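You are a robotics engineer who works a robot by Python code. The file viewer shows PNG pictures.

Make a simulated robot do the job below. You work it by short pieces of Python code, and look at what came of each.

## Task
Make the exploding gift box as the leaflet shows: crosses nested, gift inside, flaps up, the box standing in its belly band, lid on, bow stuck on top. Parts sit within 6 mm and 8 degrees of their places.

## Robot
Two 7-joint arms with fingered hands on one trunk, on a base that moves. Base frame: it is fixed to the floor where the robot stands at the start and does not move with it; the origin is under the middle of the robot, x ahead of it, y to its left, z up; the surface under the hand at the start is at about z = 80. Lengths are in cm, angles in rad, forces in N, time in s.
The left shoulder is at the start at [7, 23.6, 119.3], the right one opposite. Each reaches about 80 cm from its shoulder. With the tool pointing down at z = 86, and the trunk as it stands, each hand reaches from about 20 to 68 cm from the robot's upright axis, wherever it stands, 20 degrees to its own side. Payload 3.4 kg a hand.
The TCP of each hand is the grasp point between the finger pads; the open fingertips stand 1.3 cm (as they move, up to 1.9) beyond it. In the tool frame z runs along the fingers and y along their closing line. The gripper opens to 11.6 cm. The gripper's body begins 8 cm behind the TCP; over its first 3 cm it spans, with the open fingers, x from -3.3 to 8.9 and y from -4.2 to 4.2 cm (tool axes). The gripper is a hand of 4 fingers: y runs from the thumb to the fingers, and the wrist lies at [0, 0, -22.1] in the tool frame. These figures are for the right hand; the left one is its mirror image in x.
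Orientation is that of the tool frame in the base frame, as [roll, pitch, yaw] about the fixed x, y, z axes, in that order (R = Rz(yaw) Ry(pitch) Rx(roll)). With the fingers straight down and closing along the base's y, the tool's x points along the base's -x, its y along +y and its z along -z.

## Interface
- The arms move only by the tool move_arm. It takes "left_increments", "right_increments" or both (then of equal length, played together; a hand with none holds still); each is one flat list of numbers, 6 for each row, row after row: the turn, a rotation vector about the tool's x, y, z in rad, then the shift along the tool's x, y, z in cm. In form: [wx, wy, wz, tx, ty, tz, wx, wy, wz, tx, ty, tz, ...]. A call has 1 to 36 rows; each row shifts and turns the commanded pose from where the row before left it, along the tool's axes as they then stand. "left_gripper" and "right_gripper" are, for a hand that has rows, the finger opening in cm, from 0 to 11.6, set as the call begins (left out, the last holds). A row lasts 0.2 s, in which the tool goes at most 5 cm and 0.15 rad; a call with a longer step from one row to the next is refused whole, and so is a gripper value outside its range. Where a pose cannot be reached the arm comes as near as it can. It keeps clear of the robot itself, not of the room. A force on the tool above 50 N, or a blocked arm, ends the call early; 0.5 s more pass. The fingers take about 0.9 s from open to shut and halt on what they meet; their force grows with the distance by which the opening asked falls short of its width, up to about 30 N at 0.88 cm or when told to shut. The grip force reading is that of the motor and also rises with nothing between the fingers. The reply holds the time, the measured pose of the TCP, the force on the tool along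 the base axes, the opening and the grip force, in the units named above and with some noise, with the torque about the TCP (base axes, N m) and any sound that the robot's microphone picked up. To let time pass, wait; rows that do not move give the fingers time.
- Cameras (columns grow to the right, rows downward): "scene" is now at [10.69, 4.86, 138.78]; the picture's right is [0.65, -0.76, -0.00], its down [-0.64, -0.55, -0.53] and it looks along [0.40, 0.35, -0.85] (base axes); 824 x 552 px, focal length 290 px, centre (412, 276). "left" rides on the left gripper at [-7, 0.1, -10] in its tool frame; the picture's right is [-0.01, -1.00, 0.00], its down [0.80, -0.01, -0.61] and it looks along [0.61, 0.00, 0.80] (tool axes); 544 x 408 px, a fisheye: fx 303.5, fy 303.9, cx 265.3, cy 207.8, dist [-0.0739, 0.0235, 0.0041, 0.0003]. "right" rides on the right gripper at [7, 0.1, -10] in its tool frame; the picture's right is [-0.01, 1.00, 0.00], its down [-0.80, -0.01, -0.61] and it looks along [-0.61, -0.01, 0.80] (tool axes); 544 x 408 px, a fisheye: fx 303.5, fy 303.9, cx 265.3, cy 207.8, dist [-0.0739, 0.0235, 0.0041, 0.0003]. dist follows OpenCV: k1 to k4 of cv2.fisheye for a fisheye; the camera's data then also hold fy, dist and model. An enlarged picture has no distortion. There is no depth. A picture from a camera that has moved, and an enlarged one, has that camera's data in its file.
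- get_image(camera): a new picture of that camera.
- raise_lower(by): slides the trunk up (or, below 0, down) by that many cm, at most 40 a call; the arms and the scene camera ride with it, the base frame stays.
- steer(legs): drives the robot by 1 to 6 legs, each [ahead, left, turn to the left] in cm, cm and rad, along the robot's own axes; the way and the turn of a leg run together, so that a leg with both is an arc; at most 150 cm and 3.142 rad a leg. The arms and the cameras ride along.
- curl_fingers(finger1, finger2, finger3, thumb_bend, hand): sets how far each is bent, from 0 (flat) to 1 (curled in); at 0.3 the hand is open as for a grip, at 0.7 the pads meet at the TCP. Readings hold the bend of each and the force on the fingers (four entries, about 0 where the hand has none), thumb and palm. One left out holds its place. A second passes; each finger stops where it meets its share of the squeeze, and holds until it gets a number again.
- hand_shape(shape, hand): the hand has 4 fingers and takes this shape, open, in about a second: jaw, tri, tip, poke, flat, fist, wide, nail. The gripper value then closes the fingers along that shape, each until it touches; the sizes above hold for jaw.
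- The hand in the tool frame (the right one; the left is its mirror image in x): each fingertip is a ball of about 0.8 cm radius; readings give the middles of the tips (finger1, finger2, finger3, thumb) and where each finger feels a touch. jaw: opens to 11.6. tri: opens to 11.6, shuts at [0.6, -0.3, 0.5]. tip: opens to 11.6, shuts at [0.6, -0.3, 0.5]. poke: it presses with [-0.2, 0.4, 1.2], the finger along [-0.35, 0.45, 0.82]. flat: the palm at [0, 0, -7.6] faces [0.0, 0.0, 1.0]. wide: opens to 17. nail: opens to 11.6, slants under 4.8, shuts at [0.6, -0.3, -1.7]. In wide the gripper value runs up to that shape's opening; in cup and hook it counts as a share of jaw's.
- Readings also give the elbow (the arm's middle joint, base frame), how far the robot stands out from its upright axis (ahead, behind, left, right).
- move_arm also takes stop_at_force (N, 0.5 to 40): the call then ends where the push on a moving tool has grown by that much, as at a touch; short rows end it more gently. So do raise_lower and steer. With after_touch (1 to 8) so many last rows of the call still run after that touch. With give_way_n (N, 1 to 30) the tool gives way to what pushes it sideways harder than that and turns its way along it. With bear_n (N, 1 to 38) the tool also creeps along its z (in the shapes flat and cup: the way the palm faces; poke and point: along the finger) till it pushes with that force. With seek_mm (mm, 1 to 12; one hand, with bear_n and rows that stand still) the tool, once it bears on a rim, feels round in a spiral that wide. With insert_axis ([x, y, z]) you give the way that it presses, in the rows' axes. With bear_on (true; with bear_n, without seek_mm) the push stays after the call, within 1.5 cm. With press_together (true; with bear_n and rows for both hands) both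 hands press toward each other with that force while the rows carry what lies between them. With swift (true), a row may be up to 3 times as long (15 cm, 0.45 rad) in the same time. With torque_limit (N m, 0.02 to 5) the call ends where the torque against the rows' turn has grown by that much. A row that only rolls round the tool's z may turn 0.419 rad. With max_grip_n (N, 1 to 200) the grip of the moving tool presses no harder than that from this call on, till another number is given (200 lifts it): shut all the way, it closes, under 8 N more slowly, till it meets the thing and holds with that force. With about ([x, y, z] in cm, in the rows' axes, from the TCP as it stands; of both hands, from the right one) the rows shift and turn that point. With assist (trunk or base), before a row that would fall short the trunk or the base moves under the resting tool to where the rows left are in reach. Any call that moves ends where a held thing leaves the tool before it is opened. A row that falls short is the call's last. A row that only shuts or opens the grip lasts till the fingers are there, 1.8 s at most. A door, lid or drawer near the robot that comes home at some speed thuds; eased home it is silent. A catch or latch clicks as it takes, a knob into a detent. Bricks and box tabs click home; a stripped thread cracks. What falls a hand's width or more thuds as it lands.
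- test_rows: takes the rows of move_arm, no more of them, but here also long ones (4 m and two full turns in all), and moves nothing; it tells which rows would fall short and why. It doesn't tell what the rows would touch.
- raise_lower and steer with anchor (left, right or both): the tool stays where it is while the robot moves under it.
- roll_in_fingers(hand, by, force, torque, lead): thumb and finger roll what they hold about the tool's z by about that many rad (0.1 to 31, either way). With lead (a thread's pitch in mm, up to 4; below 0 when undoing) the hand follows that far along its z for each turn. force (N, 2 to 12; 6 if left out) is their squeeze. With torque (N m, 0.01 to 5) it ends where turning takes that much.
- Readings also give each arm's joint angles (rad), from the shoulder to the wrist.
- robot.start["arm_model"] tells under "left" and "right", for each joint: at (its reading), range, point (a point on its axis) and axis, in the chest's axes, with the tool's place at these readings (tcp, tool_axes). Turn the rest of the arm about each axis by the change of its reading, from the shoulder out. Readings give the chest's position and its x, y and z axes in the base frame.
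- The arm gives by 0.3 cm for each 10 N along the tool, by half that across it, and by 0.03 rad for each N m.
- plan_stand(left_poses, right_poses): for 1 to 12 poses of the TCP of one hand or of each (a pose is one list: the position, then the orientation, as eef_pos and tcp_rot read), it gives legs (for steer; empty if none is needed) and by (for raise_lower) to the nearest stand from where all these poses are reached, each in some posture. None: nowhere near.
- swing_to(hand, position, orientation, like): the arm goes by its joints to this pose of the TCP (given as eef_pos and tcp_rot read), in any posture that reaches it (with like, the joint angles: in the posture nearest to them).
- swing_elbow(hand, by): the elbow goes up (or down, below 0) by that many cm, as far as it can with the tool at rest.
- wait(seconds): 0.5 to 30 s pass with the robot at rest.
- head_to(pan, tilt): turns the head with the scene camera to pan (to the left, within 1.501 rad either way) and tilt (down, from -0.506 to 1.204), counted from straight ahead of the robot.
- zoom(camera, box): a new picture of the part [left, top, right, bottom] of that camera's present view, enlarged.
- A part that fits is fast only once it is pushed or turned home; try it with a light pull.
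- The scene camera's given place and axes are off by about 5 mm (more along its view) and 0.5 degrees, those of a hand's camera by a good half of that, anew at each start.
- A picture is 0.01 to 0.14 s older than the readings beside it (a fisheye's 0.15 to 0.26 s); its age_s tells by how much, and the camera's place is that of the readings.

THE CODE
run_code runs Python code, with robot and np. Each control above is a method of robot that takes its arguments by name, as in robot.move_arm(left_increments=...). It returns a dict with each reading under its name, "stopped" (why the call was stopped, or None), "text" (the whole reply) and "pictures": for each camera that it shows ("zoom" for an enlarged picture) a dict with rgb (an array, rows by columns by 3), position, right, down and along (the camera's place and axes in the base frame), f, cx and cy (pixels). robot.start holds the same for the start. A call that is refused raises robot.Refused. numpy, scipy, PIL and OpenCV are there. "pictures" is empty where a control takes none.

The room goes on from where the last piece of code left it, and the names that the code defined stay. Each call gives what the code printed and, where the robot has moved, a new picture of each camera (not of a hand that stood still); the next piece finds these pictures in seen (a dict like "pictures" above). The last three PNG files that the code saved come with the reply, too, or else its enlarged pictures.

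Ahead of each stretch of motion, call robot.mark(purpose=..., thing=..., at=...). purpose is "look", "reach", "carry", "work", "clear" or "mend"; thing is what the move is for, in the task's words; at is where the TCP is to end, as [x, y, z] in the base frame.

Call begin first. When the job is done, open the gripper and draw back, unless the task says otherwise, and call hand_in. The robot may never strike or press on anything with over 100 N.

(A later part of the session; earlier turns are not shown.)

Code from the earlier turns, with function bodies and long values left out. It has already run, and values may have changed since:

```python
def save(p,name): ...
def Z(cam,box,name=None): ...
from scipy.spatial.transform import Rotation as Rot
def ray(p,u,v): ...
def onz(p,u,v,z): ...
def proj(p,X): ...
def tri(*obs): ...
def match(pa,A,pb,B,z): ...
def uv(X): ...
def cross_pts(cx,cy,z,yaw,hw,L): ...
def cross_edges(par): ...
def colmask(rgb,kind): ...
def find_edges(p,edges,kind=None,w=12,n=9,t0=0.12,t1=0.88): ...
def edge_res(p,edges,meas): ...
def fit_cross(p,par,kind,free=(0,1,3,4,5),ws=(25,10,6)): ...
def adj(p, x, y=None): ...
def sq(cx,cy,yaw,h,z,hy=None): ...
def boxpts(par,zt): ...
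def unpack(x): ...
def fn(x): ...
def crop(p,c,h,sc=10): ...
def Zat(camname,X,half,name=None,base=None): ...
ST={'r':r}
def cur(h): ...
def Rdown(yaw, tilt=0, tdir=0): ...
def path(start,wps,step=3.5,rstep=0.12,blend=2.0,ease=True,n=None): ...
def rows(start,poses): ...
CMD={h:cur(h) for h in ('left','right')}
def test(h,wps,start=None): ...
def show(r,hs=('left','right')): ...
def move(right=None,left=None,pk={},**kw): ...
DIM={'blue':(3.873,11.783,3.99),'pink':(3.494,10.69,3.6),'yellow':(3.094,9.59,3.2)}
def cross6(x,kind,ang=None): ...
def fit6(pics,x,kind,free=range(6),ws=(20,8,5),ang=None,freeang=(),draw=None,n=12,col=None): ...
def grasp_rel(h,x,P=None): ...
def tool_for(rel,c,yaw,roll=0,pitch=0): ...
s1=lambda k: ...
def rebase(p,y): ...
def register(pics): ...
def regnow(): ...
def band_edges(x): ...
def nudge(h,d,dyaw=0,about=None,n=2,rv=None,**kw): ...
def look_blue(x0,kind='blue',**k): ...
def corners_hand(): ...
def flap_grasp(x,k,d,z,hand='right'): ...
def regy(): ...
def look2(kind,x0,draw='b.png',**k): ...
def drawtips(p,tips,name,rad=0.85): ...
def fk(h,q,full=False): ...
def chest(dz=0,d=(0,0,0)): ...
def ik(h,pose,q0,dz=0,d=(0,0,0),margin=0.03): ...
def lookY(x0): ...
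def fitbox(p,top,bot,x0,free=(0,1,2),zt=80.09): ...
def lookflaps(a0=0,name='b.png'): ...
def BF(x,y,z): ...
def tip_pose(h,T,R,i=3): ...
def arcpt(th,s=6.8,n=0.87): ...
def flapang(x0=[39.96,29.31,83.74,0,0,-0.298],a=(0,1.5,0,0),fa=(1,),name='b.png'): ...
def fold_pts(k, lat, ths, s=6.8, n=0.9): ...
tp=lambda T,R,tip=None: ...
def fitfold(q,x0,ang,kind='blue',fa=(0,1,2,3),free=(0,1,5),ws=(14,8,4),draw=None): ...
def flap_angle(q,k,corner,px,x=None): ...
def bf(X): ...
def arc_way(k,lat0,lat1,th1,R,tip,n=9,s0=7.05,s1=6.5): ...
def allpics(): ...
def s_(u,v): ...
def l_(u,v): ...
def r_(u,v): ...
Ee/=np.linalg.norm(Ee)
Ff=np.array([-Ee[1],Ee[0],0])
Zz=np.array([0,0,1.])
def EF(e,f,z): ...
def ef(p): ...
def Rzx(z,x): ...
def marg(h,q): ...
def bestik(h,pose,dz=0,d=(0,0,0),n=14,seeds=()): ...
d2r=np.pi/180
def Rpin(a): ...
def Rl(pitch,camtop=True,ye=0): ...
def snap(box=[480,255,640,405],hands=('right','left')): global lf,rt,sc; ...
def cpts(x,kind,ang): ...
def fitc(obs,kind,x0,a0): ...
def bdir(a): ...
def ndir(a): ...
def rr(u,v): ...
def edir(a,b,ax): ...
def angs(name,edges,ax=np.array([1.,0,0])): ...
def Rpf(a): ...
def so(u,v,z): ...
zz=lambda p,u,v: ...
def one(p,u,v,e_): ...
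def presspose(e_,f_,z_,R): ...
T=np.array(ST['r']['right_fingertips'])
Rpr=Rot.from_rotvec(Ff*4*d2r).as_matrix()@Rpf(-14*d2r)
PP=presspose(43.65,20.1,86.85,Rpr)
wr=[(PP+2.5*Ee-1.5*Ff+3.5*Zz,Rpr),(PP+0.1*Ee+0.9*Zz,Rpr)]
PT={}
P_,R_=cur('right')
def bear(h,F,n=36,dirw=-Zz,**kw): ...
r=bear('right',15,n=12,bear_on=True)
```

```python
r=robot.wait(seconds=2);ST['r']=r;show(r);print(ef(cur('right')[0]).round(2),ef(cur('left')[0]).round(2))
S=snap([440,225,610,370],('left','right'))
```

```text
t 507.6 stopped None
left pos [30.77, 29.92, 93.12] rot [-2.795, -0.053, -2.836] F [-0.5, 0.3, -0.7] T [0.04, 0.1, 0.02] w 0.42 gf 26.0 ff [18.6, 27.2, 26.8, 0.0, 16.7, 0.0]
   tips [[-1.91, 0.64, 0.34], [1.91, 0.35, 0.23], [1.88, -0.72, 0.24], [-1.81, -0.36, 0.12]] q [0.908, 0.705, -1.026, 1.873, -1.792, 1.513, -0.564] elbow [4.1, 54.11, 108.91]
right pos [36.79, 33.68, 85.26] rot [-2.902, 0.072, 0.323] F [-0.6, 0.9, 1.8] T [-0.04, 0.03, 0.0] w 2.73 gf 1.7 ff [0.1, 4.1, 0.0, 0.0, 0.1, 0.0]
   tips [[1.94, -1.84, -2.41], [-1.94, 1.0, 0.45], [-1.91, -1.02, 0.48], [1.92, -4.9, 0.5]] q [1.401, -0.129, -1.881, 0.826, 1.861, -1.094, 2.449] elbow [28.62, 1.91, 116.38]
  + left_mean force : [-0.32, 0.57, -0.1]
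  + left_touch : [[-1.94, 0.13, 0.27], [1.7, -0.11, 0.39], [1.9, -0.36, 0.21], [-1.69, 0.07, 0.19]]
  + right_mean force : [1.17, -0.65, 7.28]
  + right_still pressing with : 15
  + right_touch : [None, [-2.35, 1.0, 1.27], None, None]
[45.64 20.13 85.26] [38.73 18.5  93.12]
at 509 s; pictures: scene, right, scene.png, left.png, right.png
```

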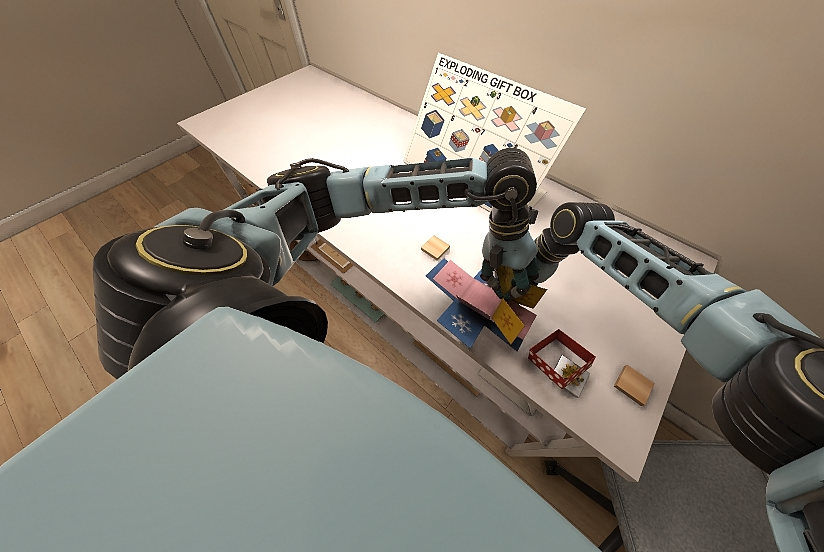

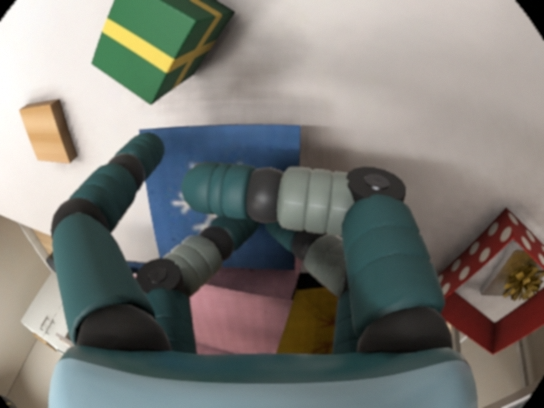

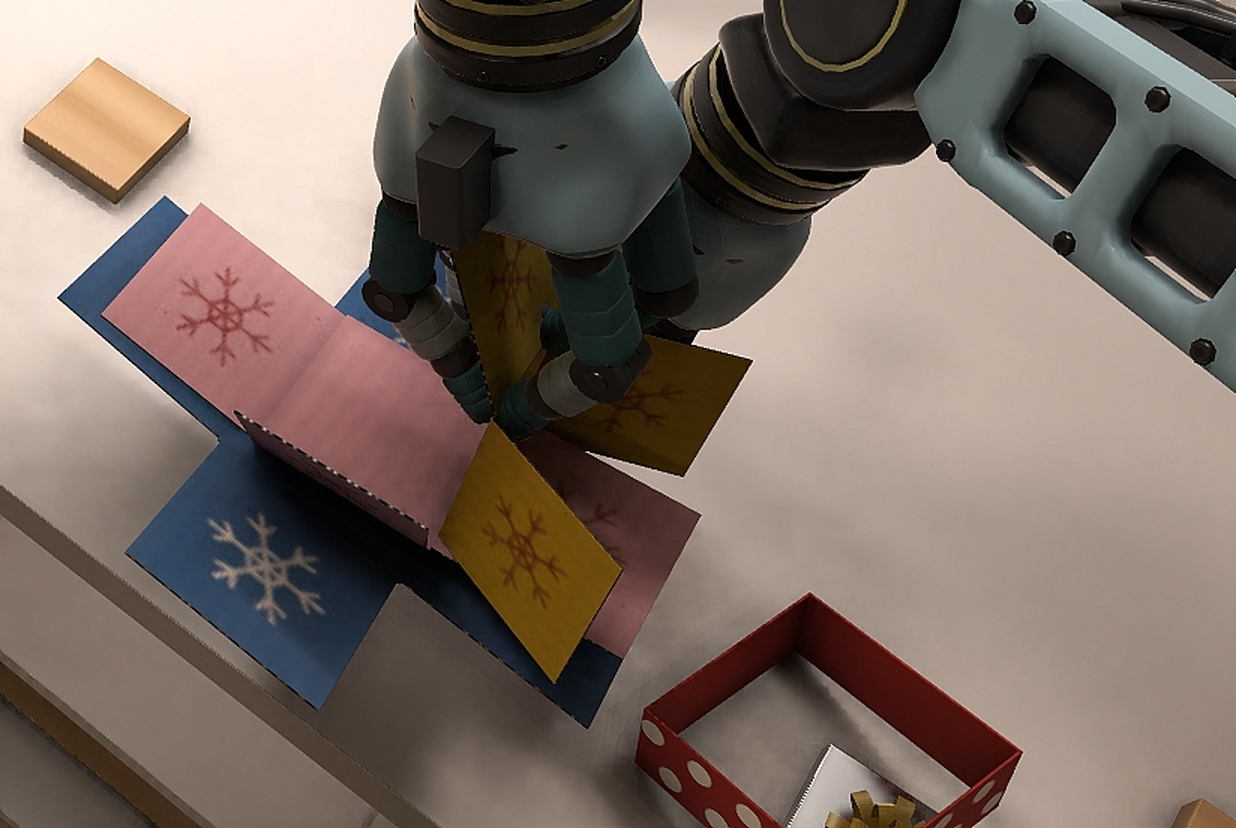

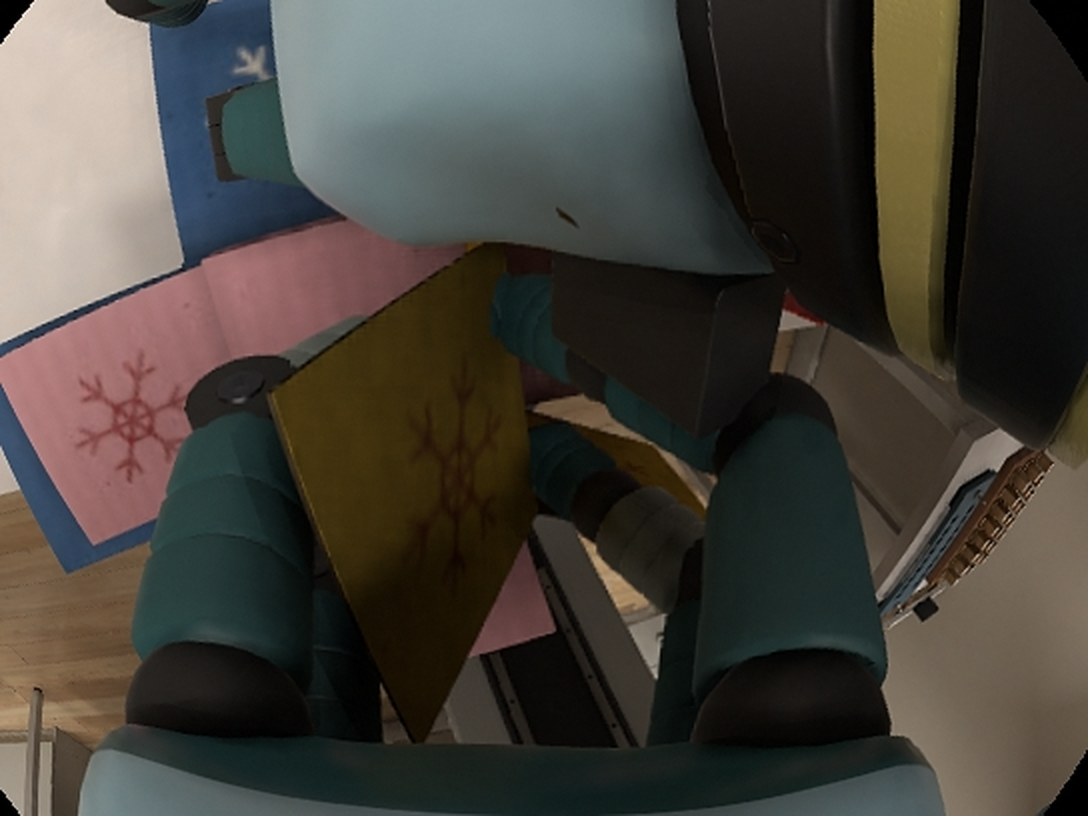

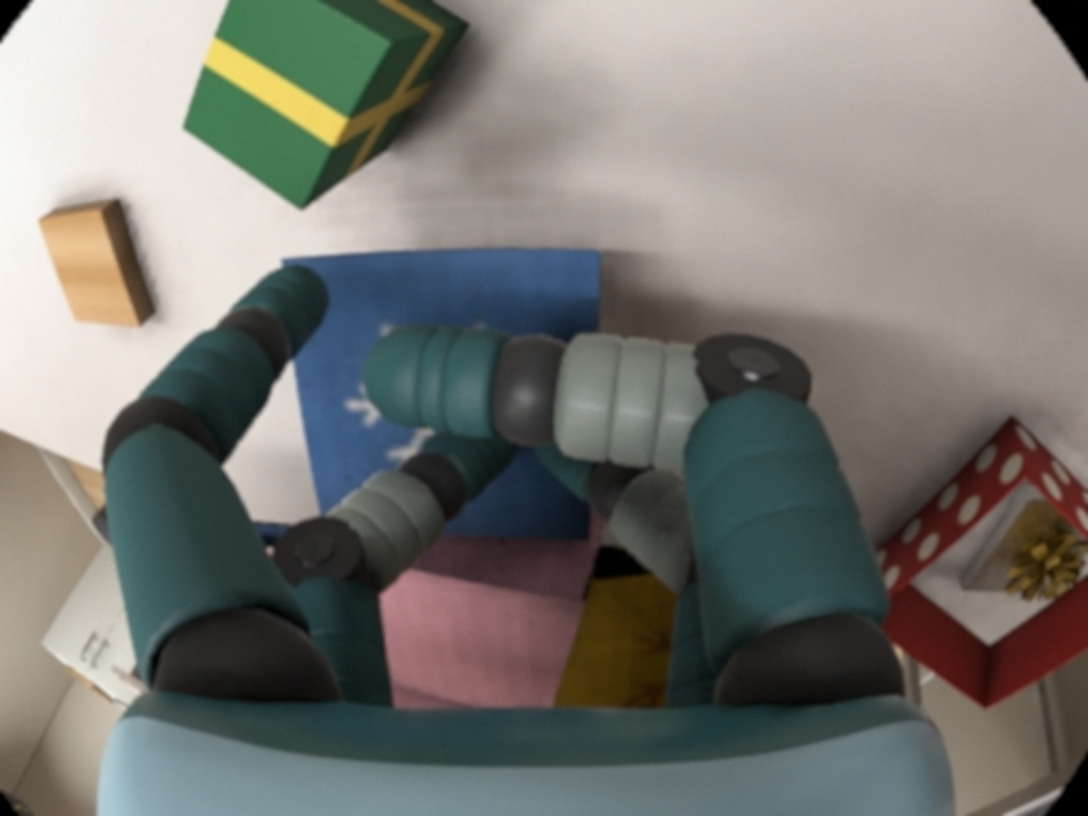

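```python
obsP={'AtD':[s_(202,203),l_(0,357)],'AtB':[s_(102,315),l_(92,545)],'AhD':[l_(201,261),s_(347,316)],'CtD':[s_(700,515)],'DhC':[r_(583,602)],'BtA':[s_(235,410)],'BtC':[s_(427,530),l_(553,632)],'BhC':[s_(428,548)]}
obsB={'AtD':[s_(165,196)],'AtB':[s_(58,297),l_(70,572)],'BtA':[s_(125,553)],'BtC':[s_(320,709)],'BhC':[s_(398,585)],'BhA':[s_(219,440)],'CtB':[s_(588,728)],'DtC':[r_(600,250)],'DtA':[r_(283,259)],'DhC':[r_(588,540)],'DhA':[l_(184,263)]}
print(DIM)
rv0=Rot.from_matrix(np.stack([Ee,Ff,Zz],1)).as_rotvec()
def rep(x,kind):
    P=cpts(x[:6],kind,x[6:]);R=Rot.from_rotvec(x[3:6]).as_matrix()
    print(kind,'c',ef(x[:3]).round(2),'n',ef(R[:,2]).round(2),'D',ef(R[:,0]).round(2),'ang DABC',(x[6:]/d2r).round(0));print('  ',{k:ef(P[k]).round(1).tolist() for k in ('DhC','DhA','BhC','BhA','DtC','DtA','CtD','CtB')});return P
kP,kB,kY=[k for k in DIM if k[0]=='p'][0],[k for k in DIM if k[0]=='b'][0],[k for k in DIM if k[0]=='y'][0]
xP,e=fitc(obsP,kP,np.r_[EF(37,21,87),rv0],np.array([-1.57,0,1.1,0]));print(e.T);rep(xP,kP)
xB,e=fitc(obsB,kB,np.r_[EF(37,21,86),rv0],np.array([0,0,0,0.]));print(e.T);rep(xB,kB)
P_,R_=cur('right');print([ef(P_+R_@np.array(t)).round(2) for t in ST['r']['right_fingertips']])
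```

```text
{'blue': (3.873, 11.783, 3.99), 'pink': (3.494, 10.69, 3.6), 'yellow': (3.094, 9.59, 3.2)}
[[-0.02 -0.23 -0.03  0.09  0.11  0.    0.03  0.21 -0.07 -0.03  0.2  -0.06]
 [-0.01  0.06 -0.03 -0.08  0.04 -0.01  0.02 -0.09 -0.   -0.04 -0.01 -0.09]]
pink c [37.13 21.51 87.39] n [0.1  0.03 0.99] D [ 0.99  0.04 -0.1 ] ang DABC [-90.  13.  60.   2.]
   {'DhC': [40.9, 18.2, 87.1], 'DhA': [40.5, 25.2, 86.9], 'BhC': [33.7, 17.9, 87.8], 'BhA': [33.4, 24.8, 87.7], 'DtC': [40.2, 18.0, 80.0], 'DtA': [39.8, 25.0, 79.9], 'CtD': [41.1, 11.0, 87.5], 'CtB': [34.2, 10.7, 88.2]}
[[-0.04 -0.04  0.01 -0.01 -0.05 -0.05  0.04 -0.01  0.25 -0.12  0.27  0.11]
 [-0.01  0.04  0.13 -0.04 -0.01 -0.17  0.09 -0.02 -0.12 -0.16 -0.01  0.07]]
blue c [36.27 22.03 86.36] n [ 0.25 -0.13  0.96] D [ 0.97  0.05 -0.25] ang DABC [ 1.  5. 12. -0.]
   {'DhC': [40.2, 18.4, 84.8], 'DhA': [40.1, 26.0, 85.9], 'BhC': [32.4, 18.0, 86.8], 'BhA': [32.4, 25.7, 87.9], 'DtC': [47.7, 18.7, 83.0], 'DtA': [47.7, 26.4, 84.1], 'CtD': [40.1, 10.6, 83.7], 'CtB': [32.6, 10.2, 85.6]}
[array([47.77, 21.34, 87.89]), array([43.65, 19.27, 84.73]), array([43.72, 21.24, 85.17]), array([47.61, 25.  , 85.8 ])]
at 509 s; pictures: none, as the robot has not moved
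```

```python
CMD['left']=cur('left');CMD['right']=cur('right')
P_,R_=CMD['left'];Q=Rot.from_rotvec(Ff*-11*d2r).as_matrix();print('check',ef(Q@(-Zz)).round(2))
PP=presspose(42.75,20.6,86.3,Rpr)
robot.mark(purpose='mend',thing='blue cross',at=list(PP))
r=move(left=[(P_-0.45*Zz,Q@R_)],right=[(CMD['right'][0]+1.5*Zz,Rpr),(PP,Rpr)],pk=dict(n=8))
S=snap([440,225,610,370],('left','right'))
```

```text
check [ 0.19  0.   -0.98]
t 511.3 stopped None
right pos [35.84, 33.7, 86.7] rot [-2.899, 0.061, 0.324] F [0.0, 0.1, 0.9] T [-0.03, 0.03, 0.02] w 2.73 gf 2.9 ff [0.0, 4.4, 0.0, 0.0, 0.1, 0.1]
   tips [[1.94, -1.84, -2.41], [-2.01, 0.88, 0.55], [-1.91, -1.02, 0.48], [1.92, -4.9, 0.5]] q [1.442, -0.089, -1.878, 0.944, 1.84, -1.084, 2.524] elbow [29.46, 1.1, 117.27]
left pos [30.63, 30.08, 92.84] rot [-2.796, 0.148, -2.833] F [-0.5, -0.3, 7.4] T [0.09, -0.05, -0.01] w 0.47 gf 25.8 ff [20.1, 27.7, 27.0, 0.0, 22.6, 0.0]
   tips [[-1.91, 0.64, 0.34], [1.95, 0.47, 0.26], [1.88, -0.72, 0.24], [-1.81, -0.36, 0.12]] q [0.853, 0.791, -1.045, 2.047, -1.983, 1.388, -0.515] elbow [1.85, 55.25, 109.2]
  + left_touch : [[-1.91, 0.17, 0.21], [1.8, -0.13, 0.45], [1.95, -0.34, 0.24], [-1.84, 0.04, 0.25]]
  + right_touch : [None, [-2.24, 1.06, 1.43], None, None]
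  + left joints allow a turn about the tool's z of : [0.175, -4.014]
  + right joints allow a turn about the tool's z of : [0.524, -5.411]
at 512 s; pictures: scene, right, left, scene.png, left.png, right.png
```

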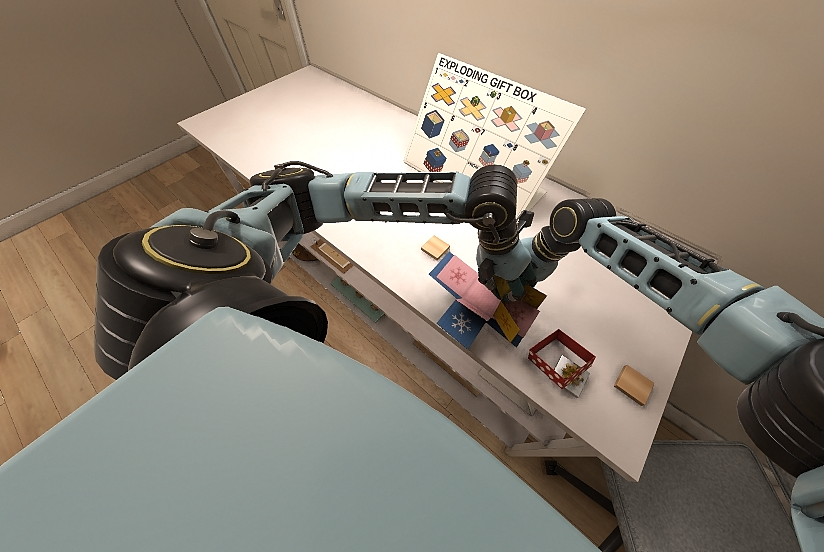

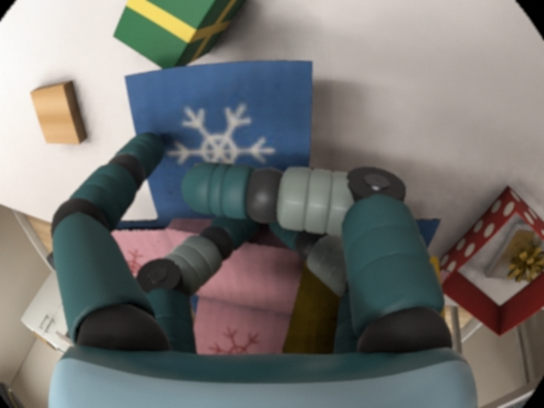

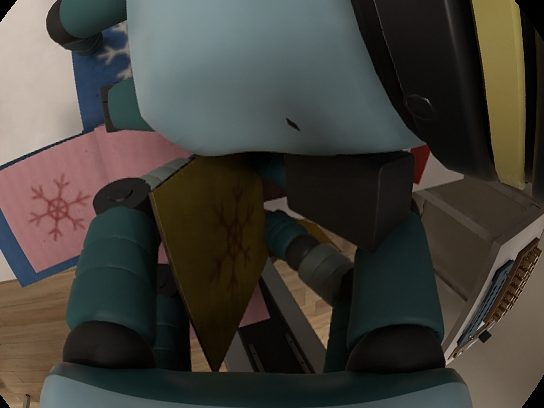

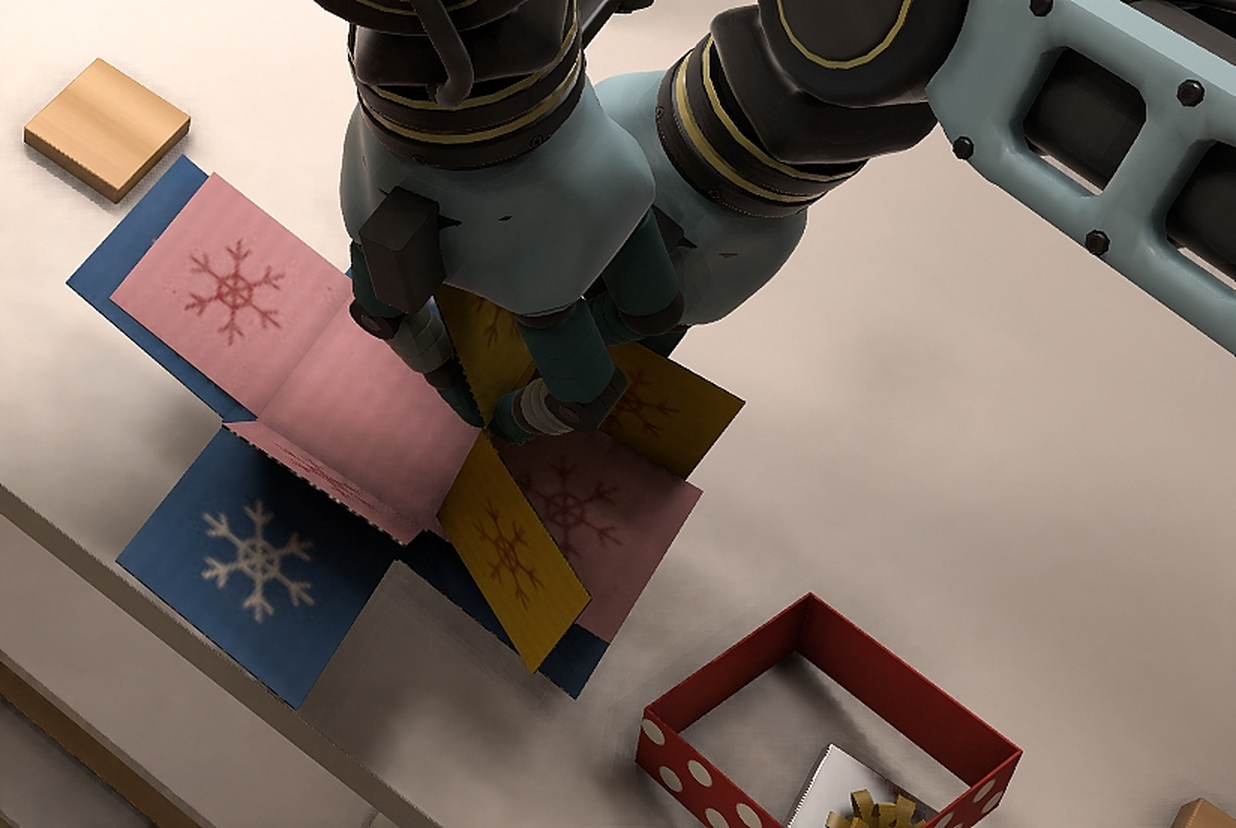

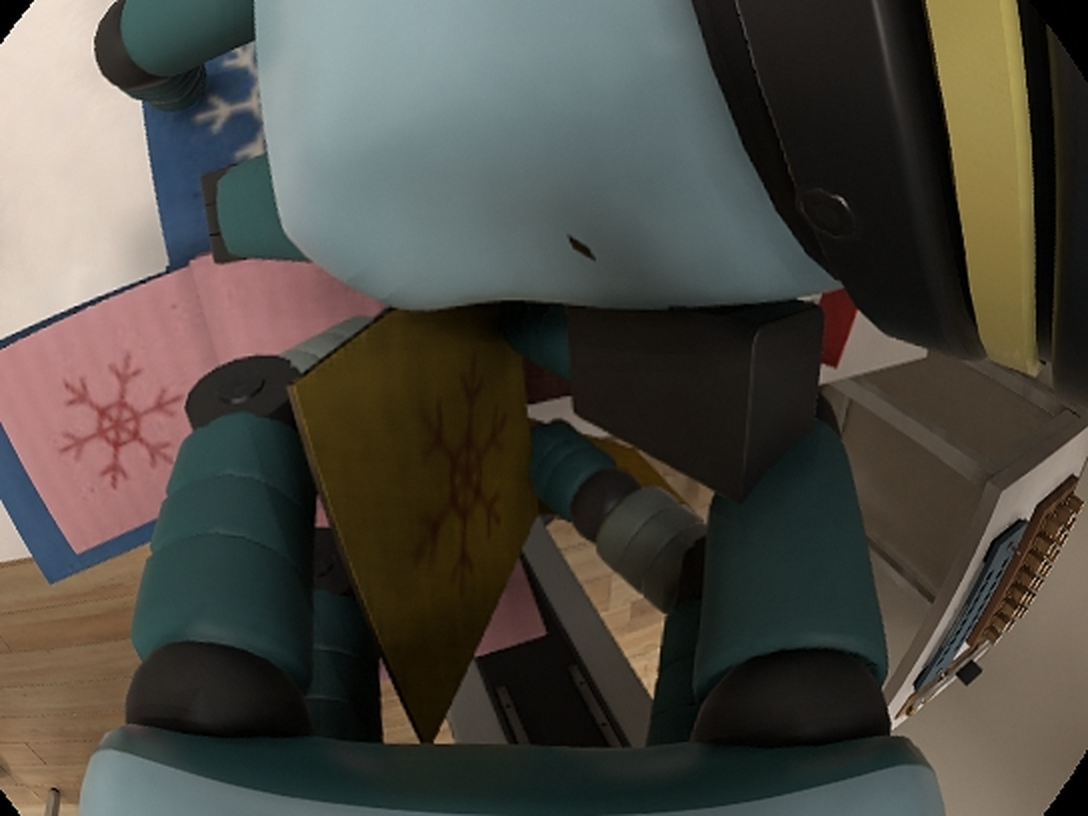

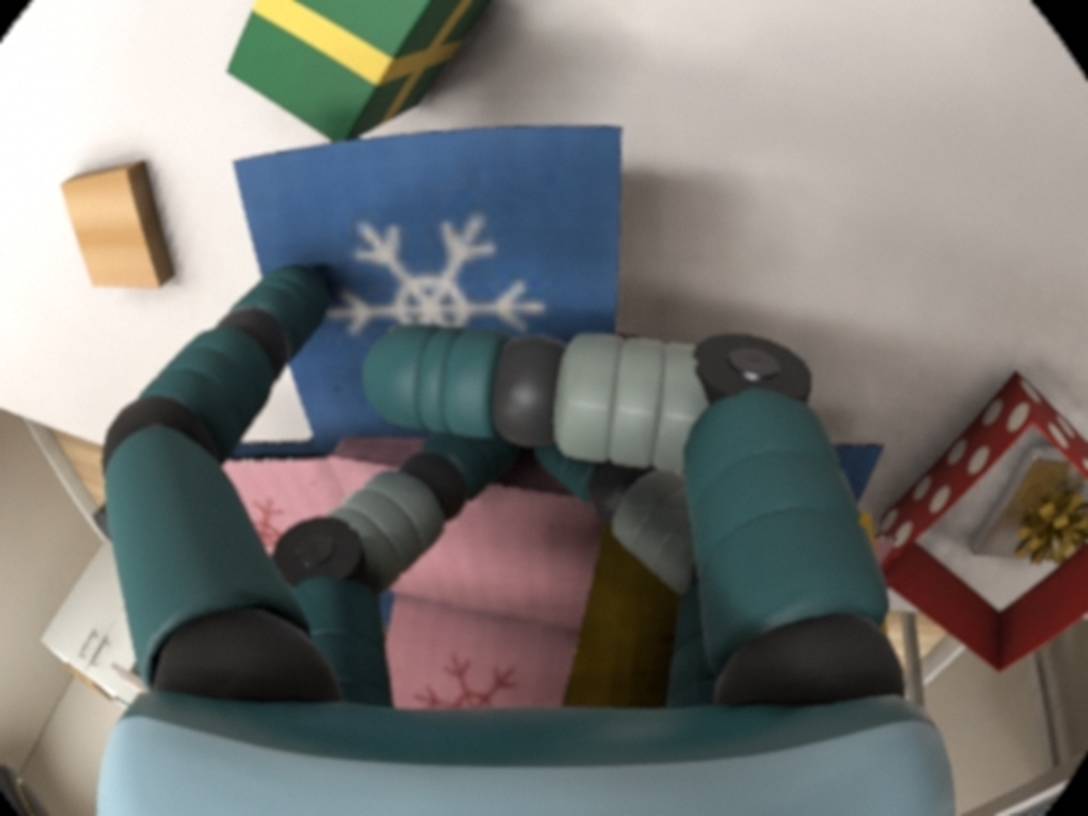

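```python
CMD['right']=cur('right')
robot.mark(purpose='mend',thing='blue cross',at=list(CMD['right'][0]-1.8*Zz))
r=nudge('right',-1.8*Zz+0.05*Ee,n=18,stop_at_force=35);show(r,('left',))
S=snap([440,225,610,370],('left','right'))
```

```text
t 515.7 stopped stopped in row 13 (right hand): the force on the tool changed by as much as was asked; the commanded pose now lies on the row's line, as far along as the tool got
right pos [36.07, 33.52, 86.3] rot [-2.891, 0.072, 0.326] F [1.6, -2.4, 5.5] T [-0.12, 0.06, 0.08] w 2.73 gf 0.8 ff [0.1, 2.5, 0.0, 0.1, 0.1, 0.0]
   tips [[1.94, -1.84, -2.41], [-1.84, 1.68, 0.62], [-1.91, -1.21, 0.44], [1.92, -4.9, 0.5]] q [1.424, -0.093, -1.866, 0.918, 1.84, -1.093, 2.501] elbow [29.06, 1.37, 117.11]
  + left_touch : [[-1.89, -0.03, 0.21], [1.84, 0.05, 0.48], [1.86, -0.34, 0.07], [-1.77, -0.08, 0.18]]
  + right_touch : [None, [-1.78, 1.74, 1.28], None, None]
  + right joints allow a turn about the tool's z of : [0.524, -5.411]
  + stopped in row 13 (right hand) : the force on the tool changed by as much as was asked; the commanded pose now lies on the row's line, as far along as the tool got
t 515.7 stopped stopped in row 13 (right hand): the force on the tool changed by as much as was asked; the commanded pose now lies on the row's line, as far along as the tool got
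left pos [30.7, 30.12, 92.88] rot [-2.799, 0.148, -2.831] F [-0.3, 1.8, 3.3] T [0.12, 0.04, 0.06] w 0.43 gf 26.2 ff [20.7, 28.7, 28.1, 0.1, 20.6, 0.0]
   tips [[-1.95, 0.43, 0.17], [1.86, 0.43, 0.44], [1.88, -0.72, 0.24], [-1.83, -0.63, 0.18]] q [0.855, 0.792, -1.044, 2.046, -1.983, 1.389, -0.515] elbow [1.85, 55.25, 109.2]
  + left_touch : [[-1.89, -0.03, 0.21], [1.84, 0.05, 0.48], [1.86, -0.34, 0.07], [-1.77, -0.08, 0.18]]
  + right_touch : [None, [-1.78, 1.74, 1.28], None, None]
  + right joints allow a turn about the tool's z of : [0.524, -5.411]
  + stopped in row 13 (right hand) : the force on the tool changed by as much as was asked; the commanded pose now lies on the row's line, as far along as the tool got
at 517 s; pictures: scene, right, scene.png, left.png, right.png
```

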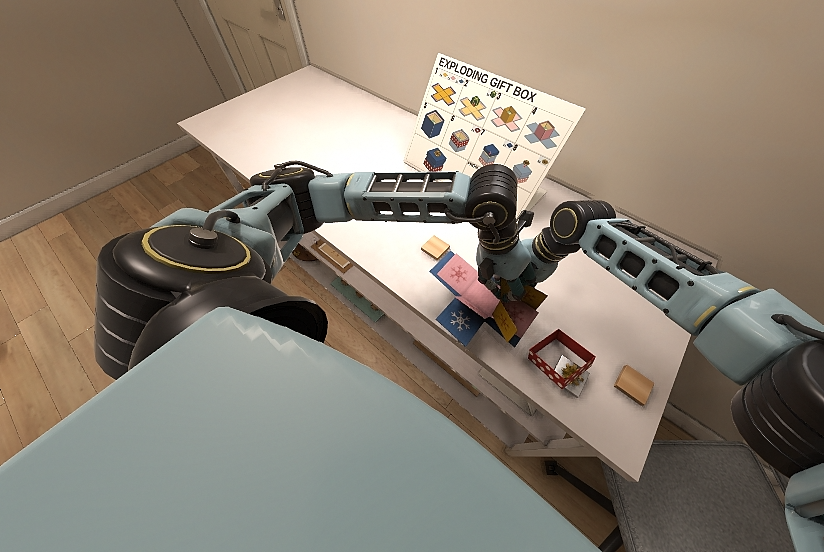

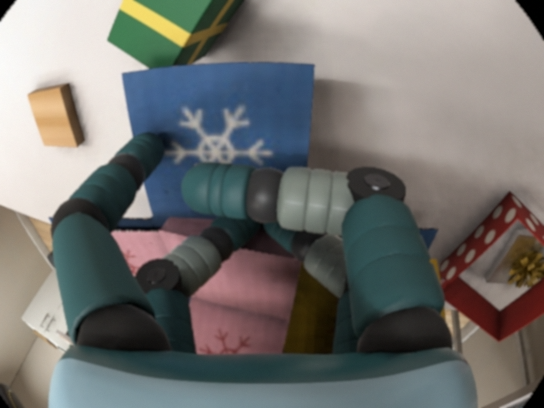

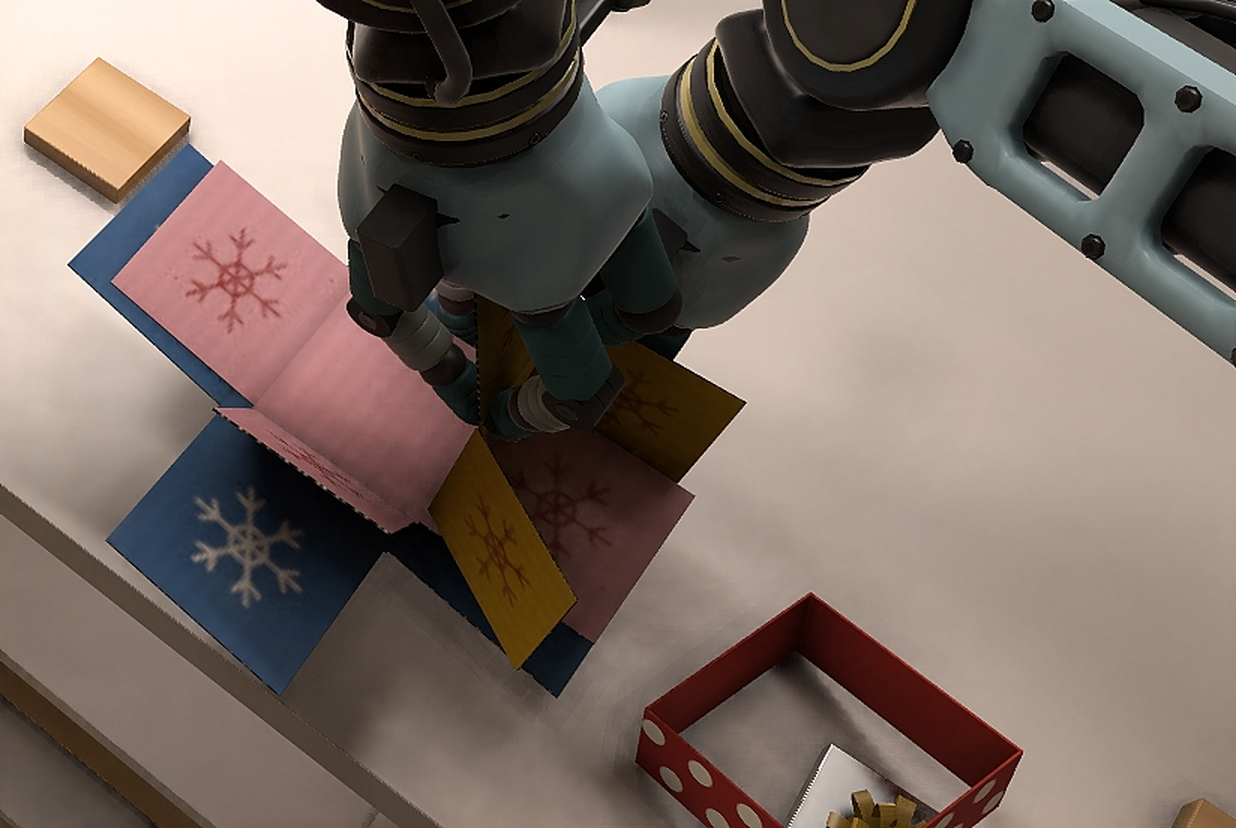

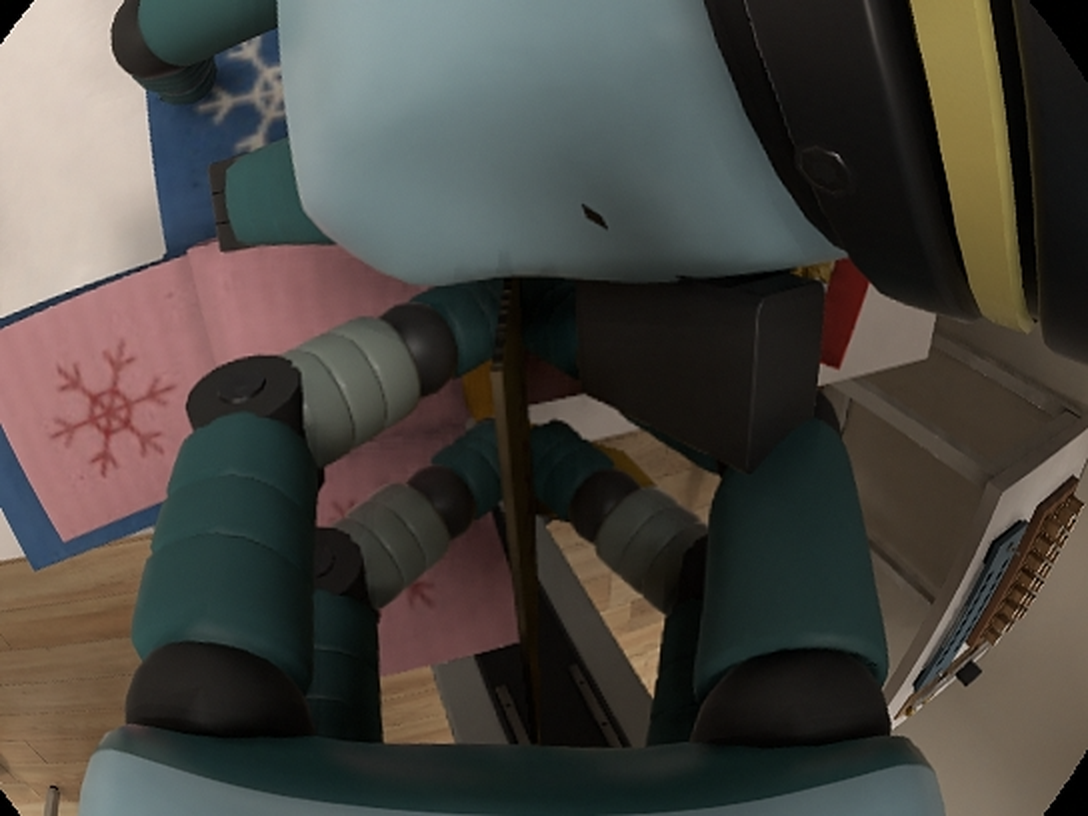

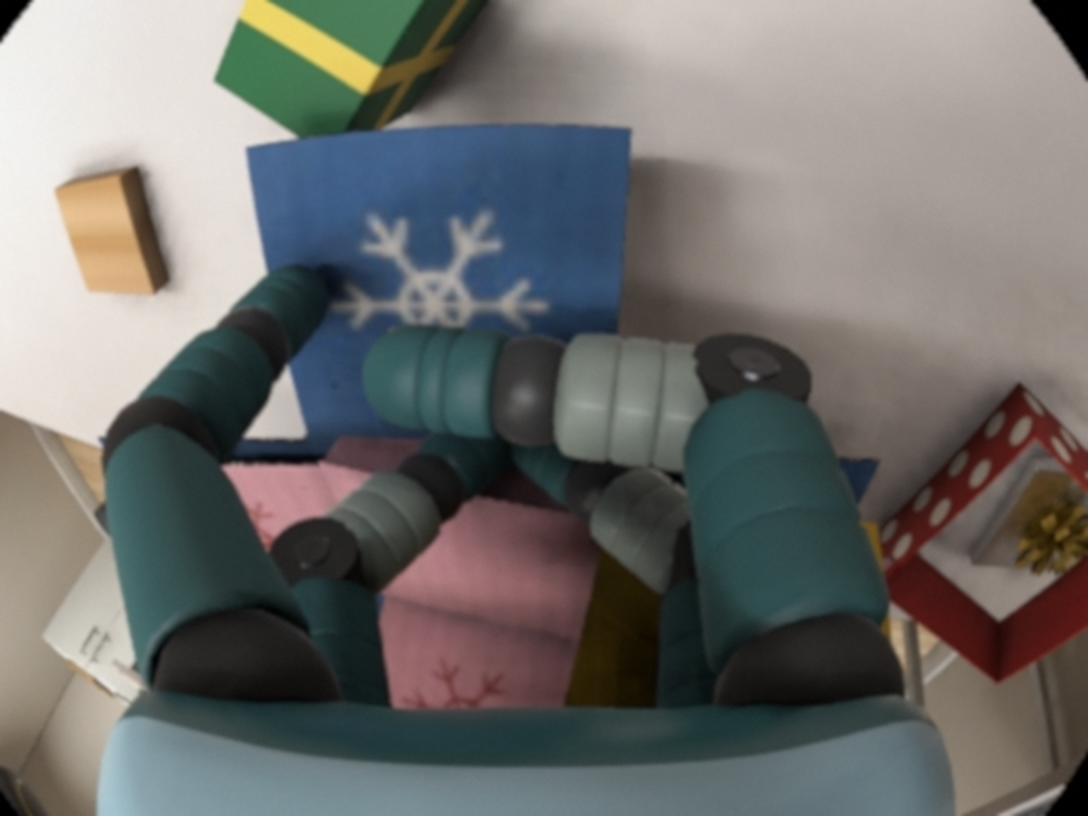

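```python
robot.mark(purpose='mend',thing='blue cross',at=list(cur('right')[0]-2*Zz))
for i in range(3):
    r=bear('right',24,n=14,bear_on=True)
    if r['stopped']: break
print(r['right_fingertips'],r['right_touch'])
S=snap([440,225,610,370],('left','right'))
```

```text
t 520.6 None ef [44.82 20.19 85.38] F [2.37, -2.78, 18.36] ff [0.1, 0.4, 16.4, 0.0, 0.0, 0.0] otherF [-0.81, 1.86, 3.05]
t 522.1 stopped in row 4 (right hand): the held thing left the tool; the commanded pose is now the measured one ef [44.95 20.4  85.15] F [2.52, -4.06, 16.39] ff [0.0, 0.1, 2.9, 0.1, 0.0, 0.0] otherF [-1.44, 4.1, 3.75]
[[1.94, -1.84, -2.41], [-1.89, 1.17, 0.52], [-1.86, -0.71, 0.52], [1.92, -4.9, 0.5]] [None, None, [-2.35, -0.87, 1.38], None]
at 523 s; pictures: scene, right, scene.png, left.png, right.png
```

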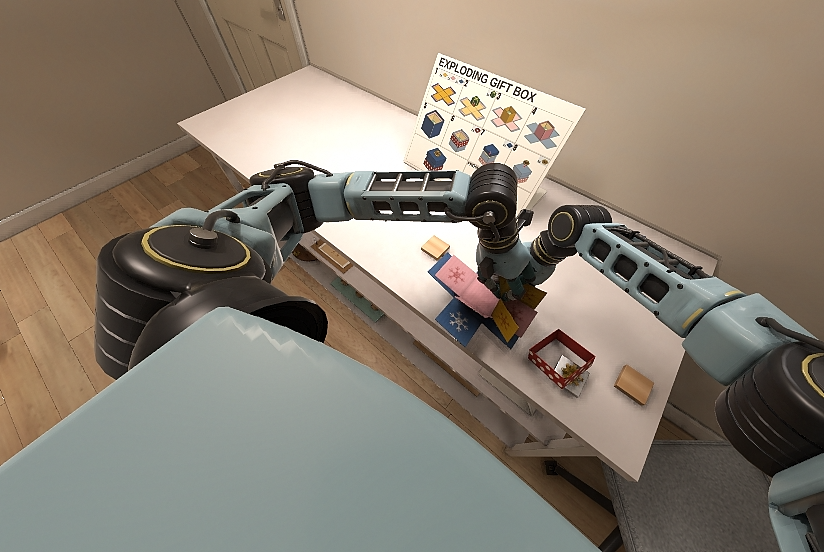

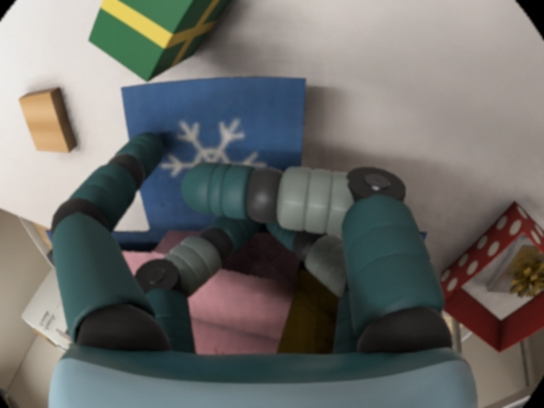

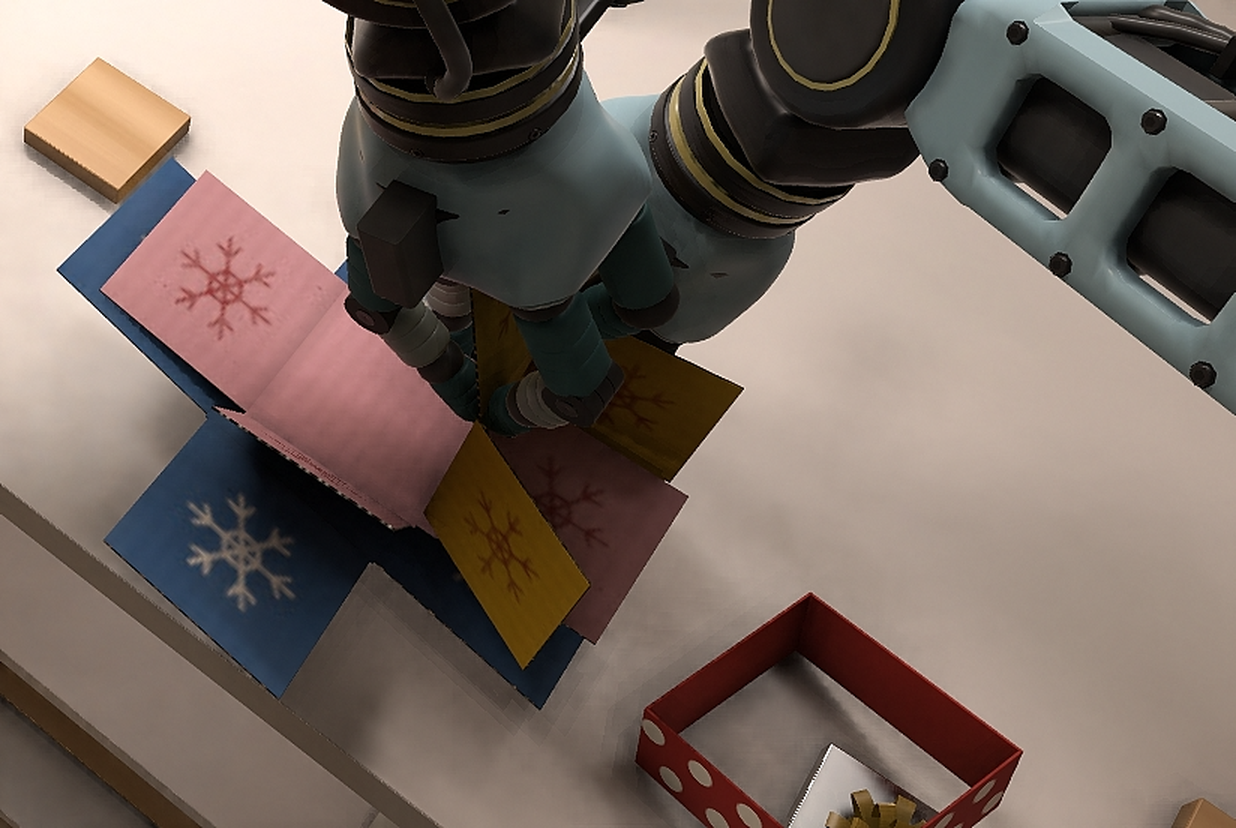

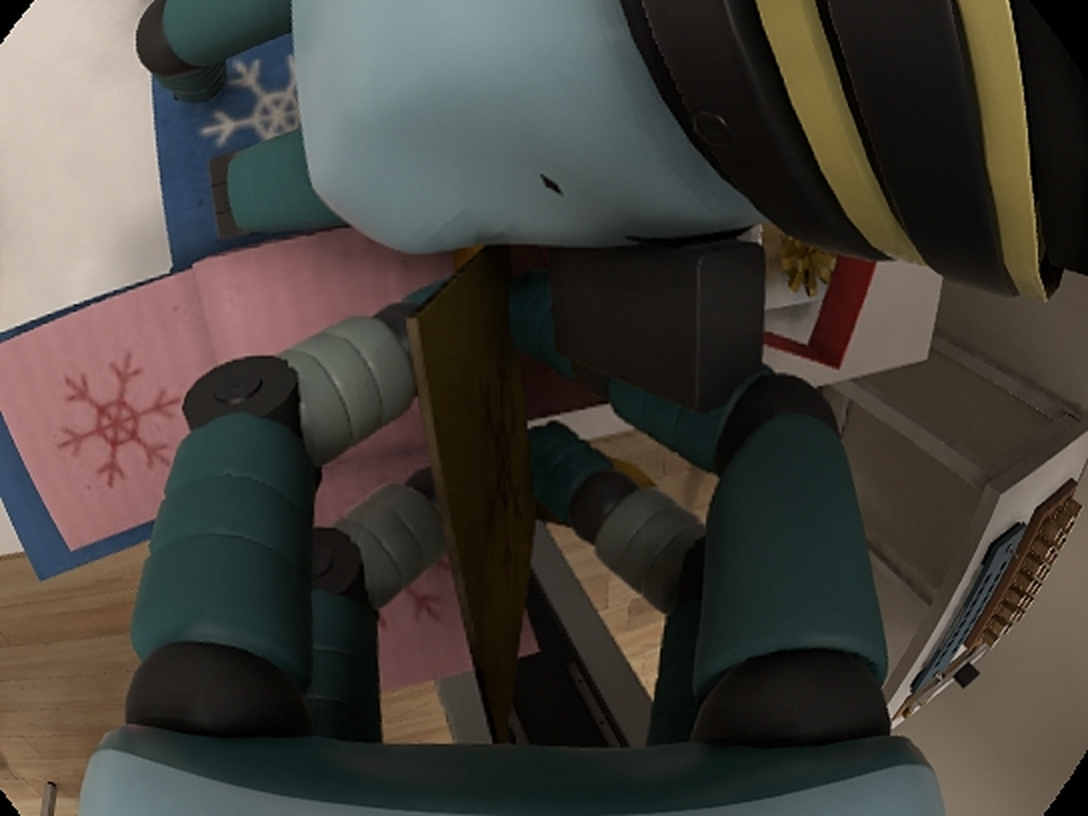

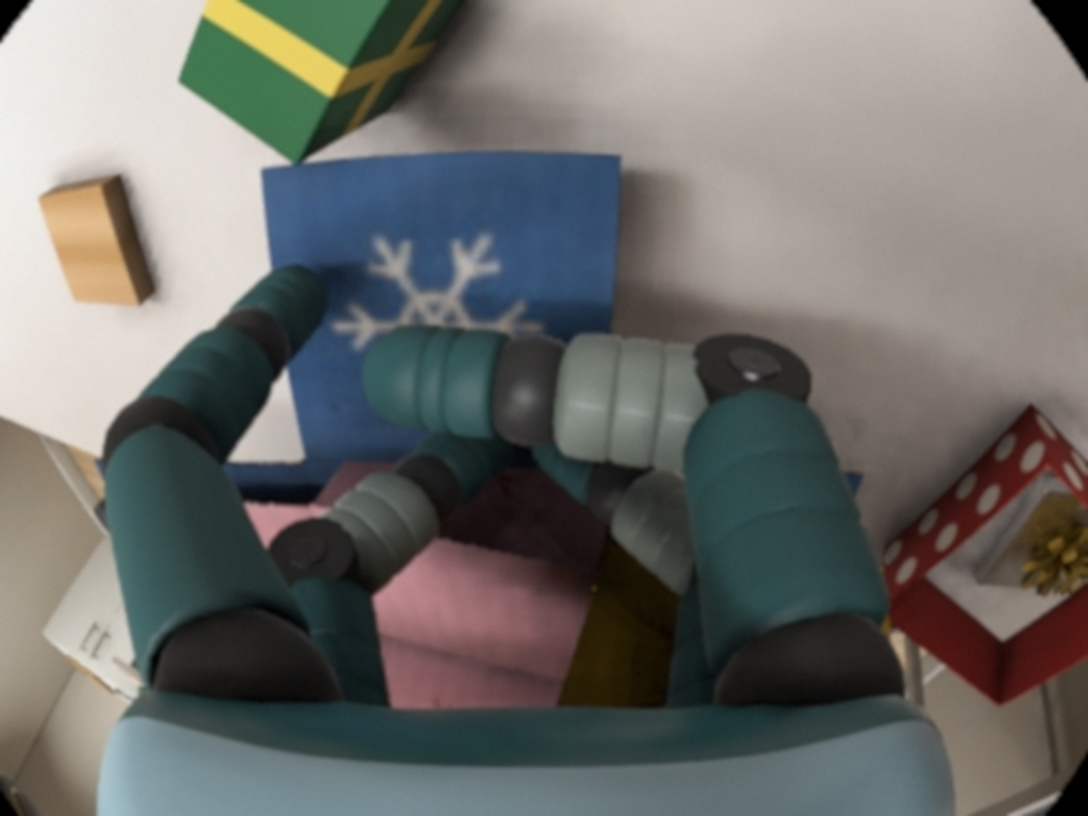

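```python
R_=cur('right')[1];CMD['right']=cur('right')
robot.mark(purpose='mend',thing='blue cross',at=list(cur('right')[0]-2*Zz+1.3*Ff))
r=nudge('right',1.3*Ff-0.35*Ee,n=16,bear_n=22,insert_axis=list(map(float,R_.T@-Zz)),bear_on=True)
print(ef(cur('right')[0]).round(2))
S=snap([440,225,610,370],('left','right'))
```

```text
t 527.6 stopped None
right pos [35.56, 34.79, 82.8] rot [-2.888, 0.082, 0.331] F [4.7, -1.9, 9.9] T [-0.07, 0.27, 0.09] w 2.73 gf 7.4 ff [0.1, 3.8, 10.3, 0.0, 0.1, 1.3]
   tips [[1.94, -1.84, -2.41], [-1.93, 1.09, 0.62], [-1.85, -0.29, -0.02], [1.92, -4.9, 0.5]] q [1.314, -0.199, -1.852, 0.716, 1.817, -1.087, 2.409] elbow [27.18, 3.53, 114.5]
  + left_touch : [[-1.95, 0.2, 0.47], [1.8, -0.14, 0.54], [1.97, -0.37, 0.14], [-1.65, -0.01, 0.1]]
  + right_still pressing with : 22
  + right_touch : [None, [-2.06, 0.65, 0.86], [-2.32, -0.2, 0.78], None]
  + right joints allow a turn about the tool's z of : [0.524, -5.411]
[44.83 21.58 82.8 ]
at 529 s; pictures: scene, right, scene.png, left.png, right.png
```

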